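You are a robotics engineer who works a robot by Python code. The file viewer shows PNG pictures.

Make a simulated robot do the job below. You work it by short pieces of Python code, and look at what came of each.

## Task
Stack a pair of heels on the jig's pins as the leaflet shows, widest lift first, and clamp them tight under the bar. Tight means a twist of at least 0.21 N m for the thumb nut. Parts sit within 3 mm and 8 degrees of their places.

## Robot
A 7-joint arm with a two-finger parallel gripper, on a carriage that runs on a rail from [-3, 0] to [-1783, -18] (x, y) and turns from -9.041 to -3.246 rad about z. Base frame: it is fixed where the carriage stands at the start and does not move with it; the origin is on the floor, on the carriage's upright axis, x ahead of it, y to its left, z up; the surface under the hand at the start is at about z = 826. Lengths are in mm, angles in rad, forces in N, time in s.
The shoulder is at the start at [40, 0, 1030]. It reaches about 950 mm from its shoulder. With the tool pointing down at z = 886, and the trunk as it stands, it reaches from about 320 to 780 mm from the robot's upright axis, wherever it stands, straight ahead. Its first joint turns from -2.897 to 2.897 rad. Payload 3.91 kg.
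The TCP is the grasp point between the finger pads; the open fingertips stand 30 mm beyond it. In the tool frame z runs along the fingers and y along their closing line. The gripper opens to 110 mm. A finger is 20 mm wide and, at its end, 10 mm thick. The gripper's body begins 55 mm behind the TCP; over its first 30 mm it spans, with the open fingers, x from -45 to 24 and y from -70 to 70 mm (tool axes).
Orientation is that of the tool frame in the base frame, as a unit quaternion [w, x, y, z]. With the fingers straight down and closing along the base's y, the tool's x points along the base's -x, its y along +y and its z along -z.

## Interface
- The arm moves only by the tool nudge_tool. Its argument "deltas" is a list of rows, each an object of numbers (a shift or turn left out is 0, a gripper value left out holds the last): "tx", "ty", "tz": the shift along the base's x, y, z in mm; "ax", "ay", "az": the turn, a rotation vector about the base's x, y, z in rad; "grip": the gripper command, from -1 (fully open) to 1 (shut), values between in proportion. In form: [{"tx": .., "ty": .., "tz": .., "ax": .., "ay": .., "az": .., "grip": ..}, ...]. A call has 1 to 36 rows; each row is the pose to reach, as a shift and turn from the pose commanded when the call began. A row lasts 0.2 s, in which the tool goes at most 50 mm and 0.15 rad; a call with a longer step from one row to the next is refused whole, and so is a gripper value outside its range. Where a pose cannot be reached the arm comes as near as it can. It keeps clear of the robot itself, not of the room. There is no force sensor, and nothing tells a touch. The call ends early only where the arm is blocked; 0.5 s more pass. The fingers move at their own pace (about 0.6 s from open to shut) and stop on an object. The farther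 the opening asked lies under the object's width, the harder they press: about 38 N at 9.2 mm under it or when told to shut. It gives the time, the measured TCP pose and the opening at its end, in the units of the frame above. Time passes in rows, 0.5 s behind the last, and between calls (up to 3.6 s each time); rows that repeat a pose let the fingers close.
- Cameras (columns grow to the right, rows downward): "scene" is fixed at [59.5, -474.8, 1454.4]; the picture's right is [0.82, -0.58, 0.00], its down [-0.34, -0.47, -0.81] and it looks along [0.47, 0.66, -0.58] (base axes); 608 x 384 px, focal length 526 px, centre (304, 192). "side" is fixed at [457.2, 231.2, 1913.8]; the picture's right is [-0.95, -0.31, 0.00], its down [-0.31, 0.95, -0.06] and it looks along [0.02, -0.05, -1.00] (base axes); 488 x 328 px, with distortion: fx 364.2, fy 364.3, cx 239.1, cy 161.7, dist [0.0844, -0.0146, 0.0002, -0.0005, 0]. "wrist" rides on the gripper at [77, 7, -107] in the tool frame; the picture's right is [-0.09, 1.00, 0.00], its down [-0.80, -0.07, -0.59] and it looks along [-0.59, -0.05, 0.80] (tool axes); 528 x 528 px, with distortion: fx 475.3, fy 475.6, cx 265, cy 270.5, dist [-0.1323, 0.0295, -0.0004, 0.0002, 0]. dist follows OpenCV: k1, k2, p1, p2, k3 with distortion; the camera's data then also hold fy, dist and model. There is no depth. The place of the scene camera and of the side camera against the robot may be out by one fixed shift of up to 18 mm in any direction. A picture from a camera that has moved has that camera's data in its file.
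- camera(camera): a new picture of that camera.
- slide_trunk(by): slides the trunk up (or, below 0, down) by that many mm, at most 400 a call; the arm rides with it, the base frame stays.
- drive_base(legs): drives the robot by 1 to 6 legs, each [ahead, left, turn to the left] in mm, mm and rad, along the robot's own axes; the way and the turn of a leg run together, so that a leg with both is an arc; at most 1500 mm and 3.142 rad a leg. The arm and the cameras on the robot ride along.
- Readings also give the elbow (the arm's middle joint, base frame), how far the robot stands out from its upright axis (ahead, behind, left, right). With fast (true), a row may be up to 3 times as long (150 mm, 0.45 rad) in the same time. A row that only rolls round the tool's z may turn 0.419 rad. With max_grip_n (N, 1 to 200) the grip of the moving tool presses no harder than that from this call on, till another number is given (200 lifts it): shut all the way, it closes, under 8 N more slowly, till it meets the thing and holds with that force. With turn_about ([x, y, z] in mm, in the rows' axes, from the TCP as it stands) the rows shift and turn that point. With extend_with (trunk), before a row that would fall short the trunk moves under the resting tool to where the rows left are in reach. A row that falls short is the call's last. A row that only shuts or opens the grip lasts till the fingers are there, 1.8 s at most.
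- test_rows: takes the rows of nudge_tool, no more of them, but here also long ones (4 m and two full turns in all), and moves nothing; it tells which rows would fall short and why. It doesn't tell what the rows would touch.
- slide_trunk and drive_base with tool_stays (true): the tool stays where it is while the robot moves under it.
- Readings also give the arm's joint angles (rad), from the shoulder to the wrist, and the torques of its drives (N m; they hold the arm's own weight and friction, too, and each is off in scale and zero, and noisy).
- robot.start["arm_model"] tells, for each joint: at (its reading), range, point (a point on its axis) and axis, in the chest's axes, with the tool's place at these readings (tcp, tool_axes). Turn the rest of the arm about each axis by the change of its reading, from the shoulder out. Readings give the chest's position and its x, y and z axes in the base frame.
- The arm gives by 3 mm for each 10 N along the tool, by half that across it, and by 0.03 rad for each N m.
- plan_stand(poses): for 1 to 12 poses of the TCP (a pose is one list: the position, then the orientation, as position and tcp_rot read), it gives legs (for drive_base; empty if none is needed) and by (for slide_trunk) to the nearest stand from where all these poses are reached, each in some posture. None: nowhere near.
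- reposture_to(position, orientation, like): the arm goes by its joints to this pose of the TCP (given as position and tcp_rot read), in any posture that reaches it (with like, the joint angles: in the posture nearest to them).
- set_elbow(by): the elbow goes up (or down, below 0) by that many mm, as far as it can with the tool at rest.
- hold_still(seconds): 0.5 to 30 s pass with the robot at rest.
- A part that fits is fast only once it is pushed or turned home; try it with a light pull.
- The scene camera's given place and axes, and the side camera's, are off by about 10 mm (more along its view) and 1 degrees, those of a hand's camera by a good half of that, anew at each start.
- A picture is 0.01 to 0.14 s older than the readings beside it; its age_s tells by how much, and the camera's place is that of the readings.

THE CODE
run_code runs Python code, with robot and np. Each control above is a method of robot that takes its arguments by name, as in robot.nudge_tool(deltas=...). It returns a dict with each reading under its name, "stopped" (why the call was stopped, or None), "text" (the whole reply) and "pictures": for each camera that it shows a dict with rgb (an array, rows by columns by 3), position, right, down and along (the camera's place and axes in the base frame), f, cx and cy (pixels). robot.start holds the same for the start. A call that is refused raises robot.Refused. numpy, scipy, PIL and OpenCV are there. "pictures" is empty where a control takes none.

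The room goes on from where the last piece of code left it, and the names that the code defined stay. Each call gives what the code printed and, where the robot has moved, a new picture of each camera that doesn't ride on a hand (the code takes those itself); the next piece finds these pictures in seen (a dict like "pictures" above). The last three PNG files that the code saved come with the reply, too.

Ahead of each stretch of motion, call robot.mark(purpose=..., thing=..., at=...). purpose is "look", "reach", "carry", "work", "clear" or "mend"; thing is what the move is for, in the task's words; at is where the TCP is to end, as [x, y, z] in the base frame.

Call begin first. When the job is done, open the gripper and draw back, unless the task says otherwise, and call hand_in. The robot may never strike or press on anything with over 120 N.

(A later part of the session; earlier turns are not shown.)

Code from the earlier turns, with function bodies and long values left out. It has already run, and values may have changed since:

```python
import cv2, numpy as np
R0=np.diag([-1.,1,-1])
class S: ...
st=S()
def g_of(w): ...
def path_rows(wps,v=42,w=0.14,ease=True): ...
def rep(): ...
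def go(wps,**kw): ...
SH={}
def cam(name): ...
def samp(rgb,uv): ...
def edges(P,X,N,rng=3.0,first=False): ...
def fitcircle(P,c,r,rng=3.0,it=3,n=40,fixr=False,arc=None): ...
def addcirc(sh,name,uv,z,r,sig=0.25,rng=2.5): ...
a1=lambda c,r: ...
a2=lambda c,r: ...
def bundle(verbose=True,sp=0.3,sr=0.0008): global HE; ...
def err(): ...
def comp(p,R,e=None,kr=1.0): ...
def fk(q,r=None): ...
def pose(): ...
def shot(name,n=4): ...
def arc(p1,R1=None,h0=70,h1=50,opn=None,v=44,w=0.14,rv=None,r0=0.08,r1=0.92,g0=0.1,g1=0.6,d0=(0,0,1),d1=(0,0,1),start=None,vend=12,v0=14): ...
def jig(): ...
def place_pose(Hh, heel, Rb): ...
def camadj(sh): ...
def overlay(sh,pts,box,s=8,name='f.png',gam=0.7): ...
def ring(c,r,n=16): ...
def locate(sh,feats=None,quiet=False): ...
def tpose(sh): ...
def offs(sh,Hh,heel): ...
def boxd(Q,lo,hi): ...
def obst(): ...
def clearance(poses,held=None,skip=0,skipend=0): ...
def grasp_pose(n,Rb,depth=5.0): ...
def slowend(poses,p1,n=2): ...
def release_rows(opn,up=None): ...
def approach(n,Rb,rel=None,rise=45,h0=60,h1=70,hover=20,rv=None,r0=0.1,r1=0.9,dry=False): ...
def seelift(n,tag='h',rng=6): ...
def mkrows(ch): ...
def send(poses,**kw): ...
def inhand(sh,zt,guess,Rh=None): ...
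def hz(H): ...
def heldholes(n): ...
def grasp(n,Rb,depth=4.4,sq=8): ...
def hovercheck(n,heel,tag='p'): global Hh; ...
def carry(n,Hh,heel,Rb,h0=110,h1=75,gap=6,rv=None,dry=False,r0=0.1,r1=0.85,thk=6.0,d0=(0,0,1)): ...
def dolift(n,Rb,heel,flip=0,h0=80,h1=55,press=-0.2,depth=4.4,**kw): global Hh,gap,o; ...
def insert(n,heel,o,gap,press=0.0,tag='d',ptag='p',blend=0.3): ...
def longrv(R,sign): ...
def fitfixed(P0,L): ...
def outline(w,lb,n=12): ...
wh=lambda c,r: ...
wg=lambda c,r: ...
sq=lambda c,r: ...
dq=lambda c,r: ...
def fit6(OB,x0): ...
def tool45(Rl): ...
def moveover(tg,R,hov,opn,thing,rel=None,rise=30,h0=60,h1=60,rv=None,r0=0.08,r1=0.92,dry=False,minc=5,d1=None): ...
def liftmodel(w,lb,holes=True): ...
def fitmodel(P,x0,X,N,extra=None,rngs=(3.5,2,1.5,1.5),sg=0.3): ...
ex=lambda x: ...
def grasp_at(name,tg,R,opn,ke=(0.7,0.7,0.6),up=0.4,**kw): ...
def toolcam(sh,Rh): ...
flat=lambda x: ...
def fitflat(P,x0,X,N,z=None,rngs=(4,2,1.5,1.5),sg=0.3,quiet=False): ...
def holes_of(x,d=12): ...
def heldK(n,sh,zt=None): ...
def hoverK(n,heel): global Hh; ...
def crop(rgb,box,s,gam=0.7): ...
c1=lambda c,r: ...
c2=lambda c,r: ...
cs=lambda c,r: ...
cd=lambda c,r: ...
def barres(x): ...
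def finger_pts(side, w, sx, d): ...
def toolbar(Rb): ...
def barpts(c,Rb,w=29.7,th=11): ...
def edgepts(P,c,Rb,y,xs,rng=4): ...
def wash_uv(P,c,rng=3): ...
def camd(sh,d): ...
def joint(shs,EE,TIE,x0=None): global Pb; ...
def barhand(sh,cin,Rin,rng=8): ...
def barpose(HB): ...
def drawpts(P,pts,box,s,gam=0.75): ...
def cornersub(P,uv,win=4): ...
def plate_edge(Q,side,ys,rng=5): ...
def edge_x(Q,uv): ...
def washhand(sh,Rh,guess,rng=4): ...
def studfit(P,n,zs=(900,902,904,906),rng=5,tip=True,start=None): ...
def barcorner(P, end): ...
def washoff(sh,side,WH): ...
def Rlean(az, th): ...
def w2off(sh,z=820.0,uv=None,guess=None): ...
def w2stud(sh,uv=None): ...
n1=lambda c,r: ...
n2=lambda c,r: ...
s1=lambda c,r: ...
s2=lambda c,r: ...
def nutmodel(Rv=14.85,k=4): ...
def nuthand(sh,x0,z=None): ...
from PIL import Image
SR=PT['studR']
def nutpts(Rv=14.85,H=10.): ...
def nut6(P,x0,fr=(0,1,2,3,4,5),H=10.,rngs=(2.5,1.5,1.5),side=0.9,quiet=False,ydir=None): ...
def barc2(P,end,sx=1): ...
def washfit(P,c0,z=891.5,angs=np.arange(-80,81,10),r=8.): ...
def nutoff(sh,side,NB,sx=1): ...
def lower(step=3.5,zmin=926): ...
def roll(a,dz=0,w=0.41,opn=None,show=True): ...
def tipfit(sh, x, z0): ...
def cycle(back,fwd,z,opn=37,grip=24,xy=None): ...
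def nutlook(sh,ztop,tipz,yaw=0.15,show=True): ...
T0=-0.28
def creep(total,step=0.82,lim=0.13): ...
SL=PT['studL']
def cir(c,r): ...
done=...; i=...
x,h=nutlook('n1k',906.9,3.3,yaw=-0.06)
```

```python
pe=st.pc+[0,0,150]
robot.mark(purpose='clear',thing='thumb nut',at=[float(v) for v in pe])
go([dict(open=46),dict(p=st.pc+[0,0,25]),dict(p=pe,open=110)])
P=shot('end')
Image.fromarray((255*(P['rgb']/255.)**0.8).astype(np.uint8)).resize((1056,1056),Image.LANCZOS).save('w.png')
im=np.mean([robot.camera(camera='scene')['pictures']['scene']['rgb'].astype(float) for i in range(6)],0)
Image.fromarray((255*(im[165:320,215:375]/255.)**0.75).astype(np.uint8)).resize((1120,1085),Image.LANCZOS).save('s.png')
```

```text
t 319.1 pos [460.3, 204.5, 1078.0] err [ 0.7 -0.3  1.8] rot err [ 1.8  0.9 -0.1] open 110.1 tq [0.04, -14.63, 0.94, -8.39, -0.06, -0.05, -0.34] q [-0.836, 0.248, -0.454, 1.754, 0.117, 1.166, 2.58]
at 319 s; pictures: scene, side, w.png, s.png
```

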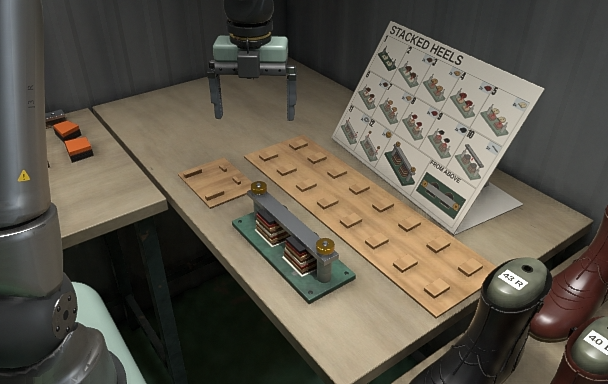

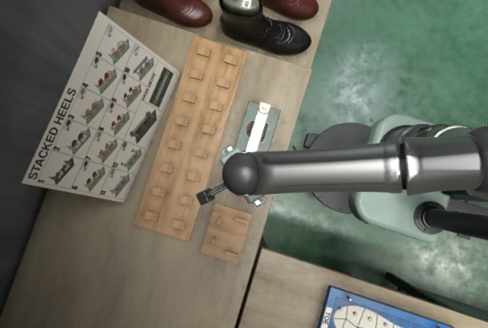

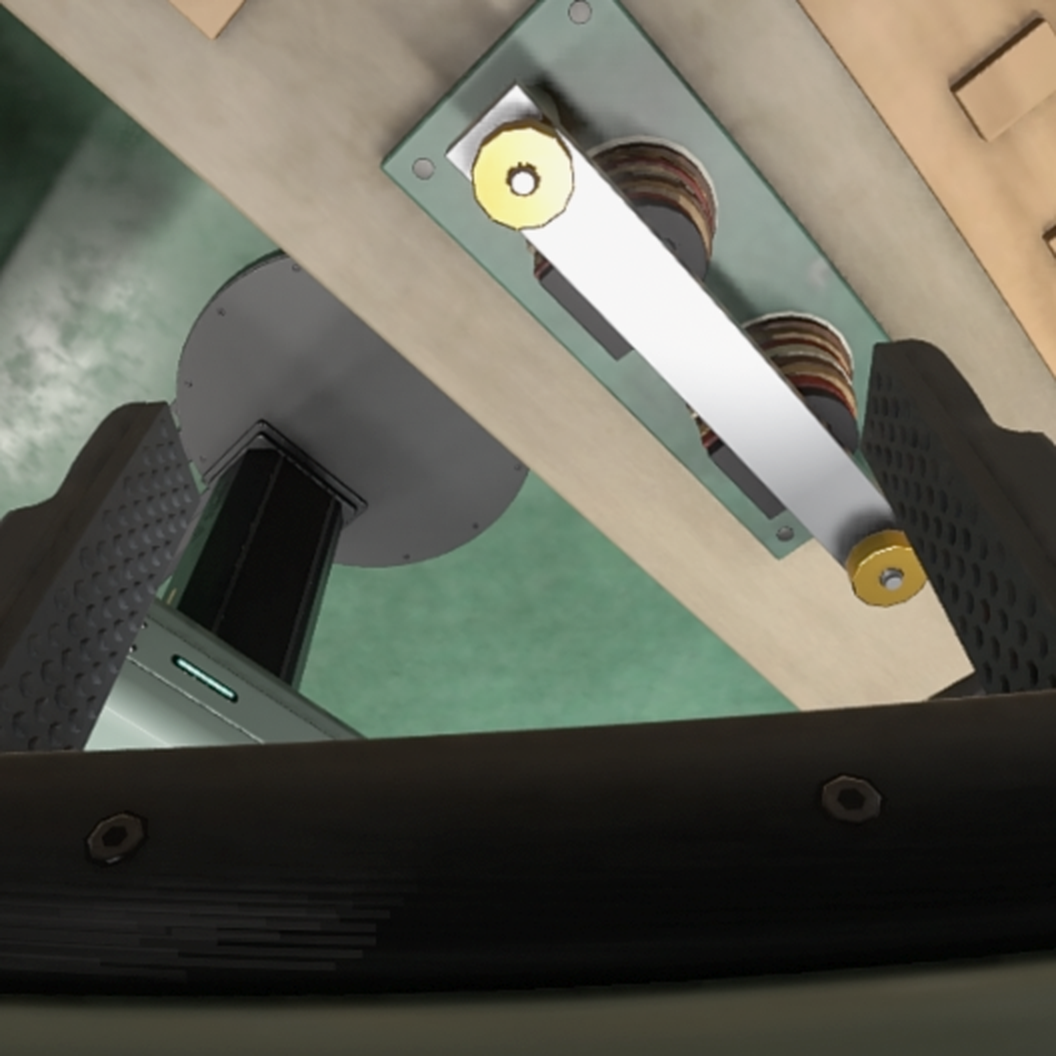

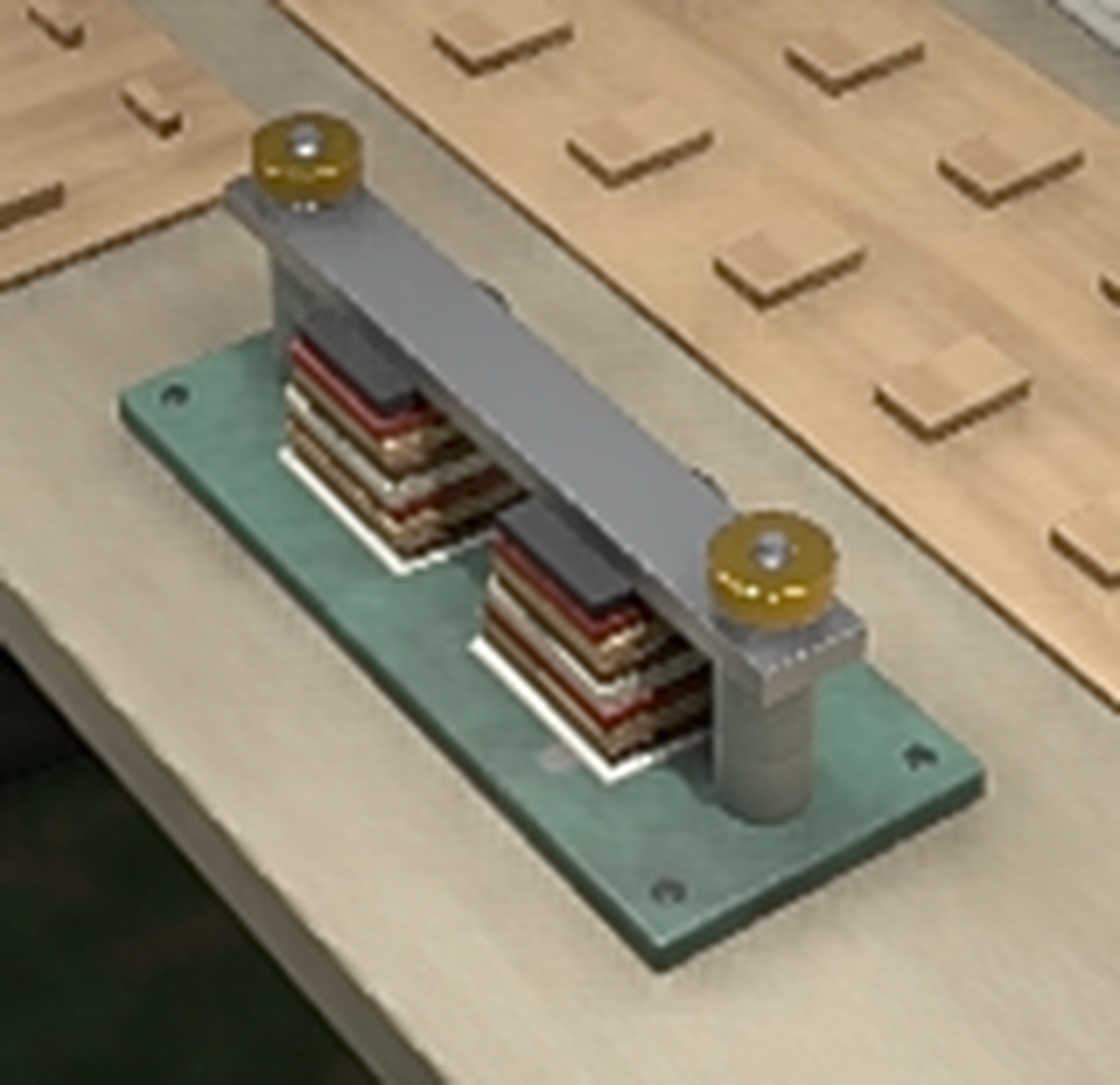

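```python
P=cam('end')
def wyaw(sh,yh):
    R=SH[sh]['R']@R0.T; return (np.arctan2(R[1,0],R[0,0])+yh)%(np.pi/6)
for nm,S,sh,yh in (('L',SL,'n1k',0.005),('R',SR,'n2m2',0.452)):
    y=wyaw(sh,yh); x,pts=nut6(P,[S[0],S[1],907,y,0,0],H=10.5,fr=(0,1,3),rngs=(4,2,1.5,1.5),quiet=True); print(nm,'yaw when let go %.3f now %.3f'%(y,x[3]),x[:2]-S[:2])
a=robot.start['pictures']['scene']['rgb']; b=robot.camera(camera='scene')['pictures']['scene']['rgb']
c=robot.start['pictures']['side']['rgb']; d=robot.camera(camera='side')['pictures']['side']['rgb']
Image.fromarray(np.vstack([np.hstack([a,b]),np.pad(np.hstack([c,d]),((0,0),(0,240),(0,0)))])).save('cmp.png')
overlay('end',[],(215,30,475,310),4);
```

```text
L yaw when let go 0.410 now 0.417 [ 0.046 -0.236]
R yaw when let go 0.144 now 0.159 [0.351 0.365]
Traceback (most recent call last):
  File "code148", line 10, in <module>
    overlay('end',[],(215,30,475,310),4);
    ~~~~~~~^^^^^^^^^^^^^^^^^^^^^^^^^^^^^
  File "code18", line 11, in overlay
    for uv in proj(P,np.array(pts)): cv2.circle(im,tuple(int(v) for v in (uv-np.array(box[:2])+.5)*s),2,(255,0,0),-1)
              ~~~~^^^^^^^^^^^^^^^^^
  File "code3", line 9, in proj
    c=(X-P['position'])@R.T
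       ~^~~~~~~~~~~~~~
ValueError: operands could not be broadcast together with shapes (0,) (3,)
at 319 s; pictures: cmp.png
```

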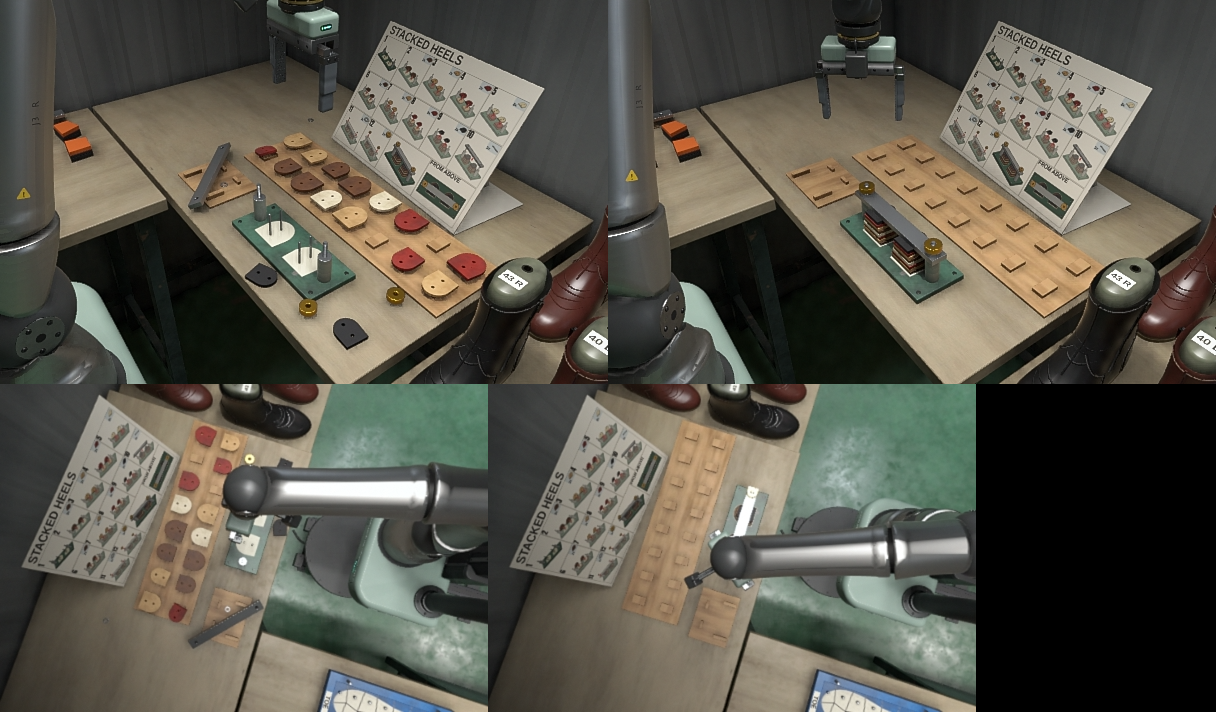

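Request:
hand_in()

```text
Handed in.
```

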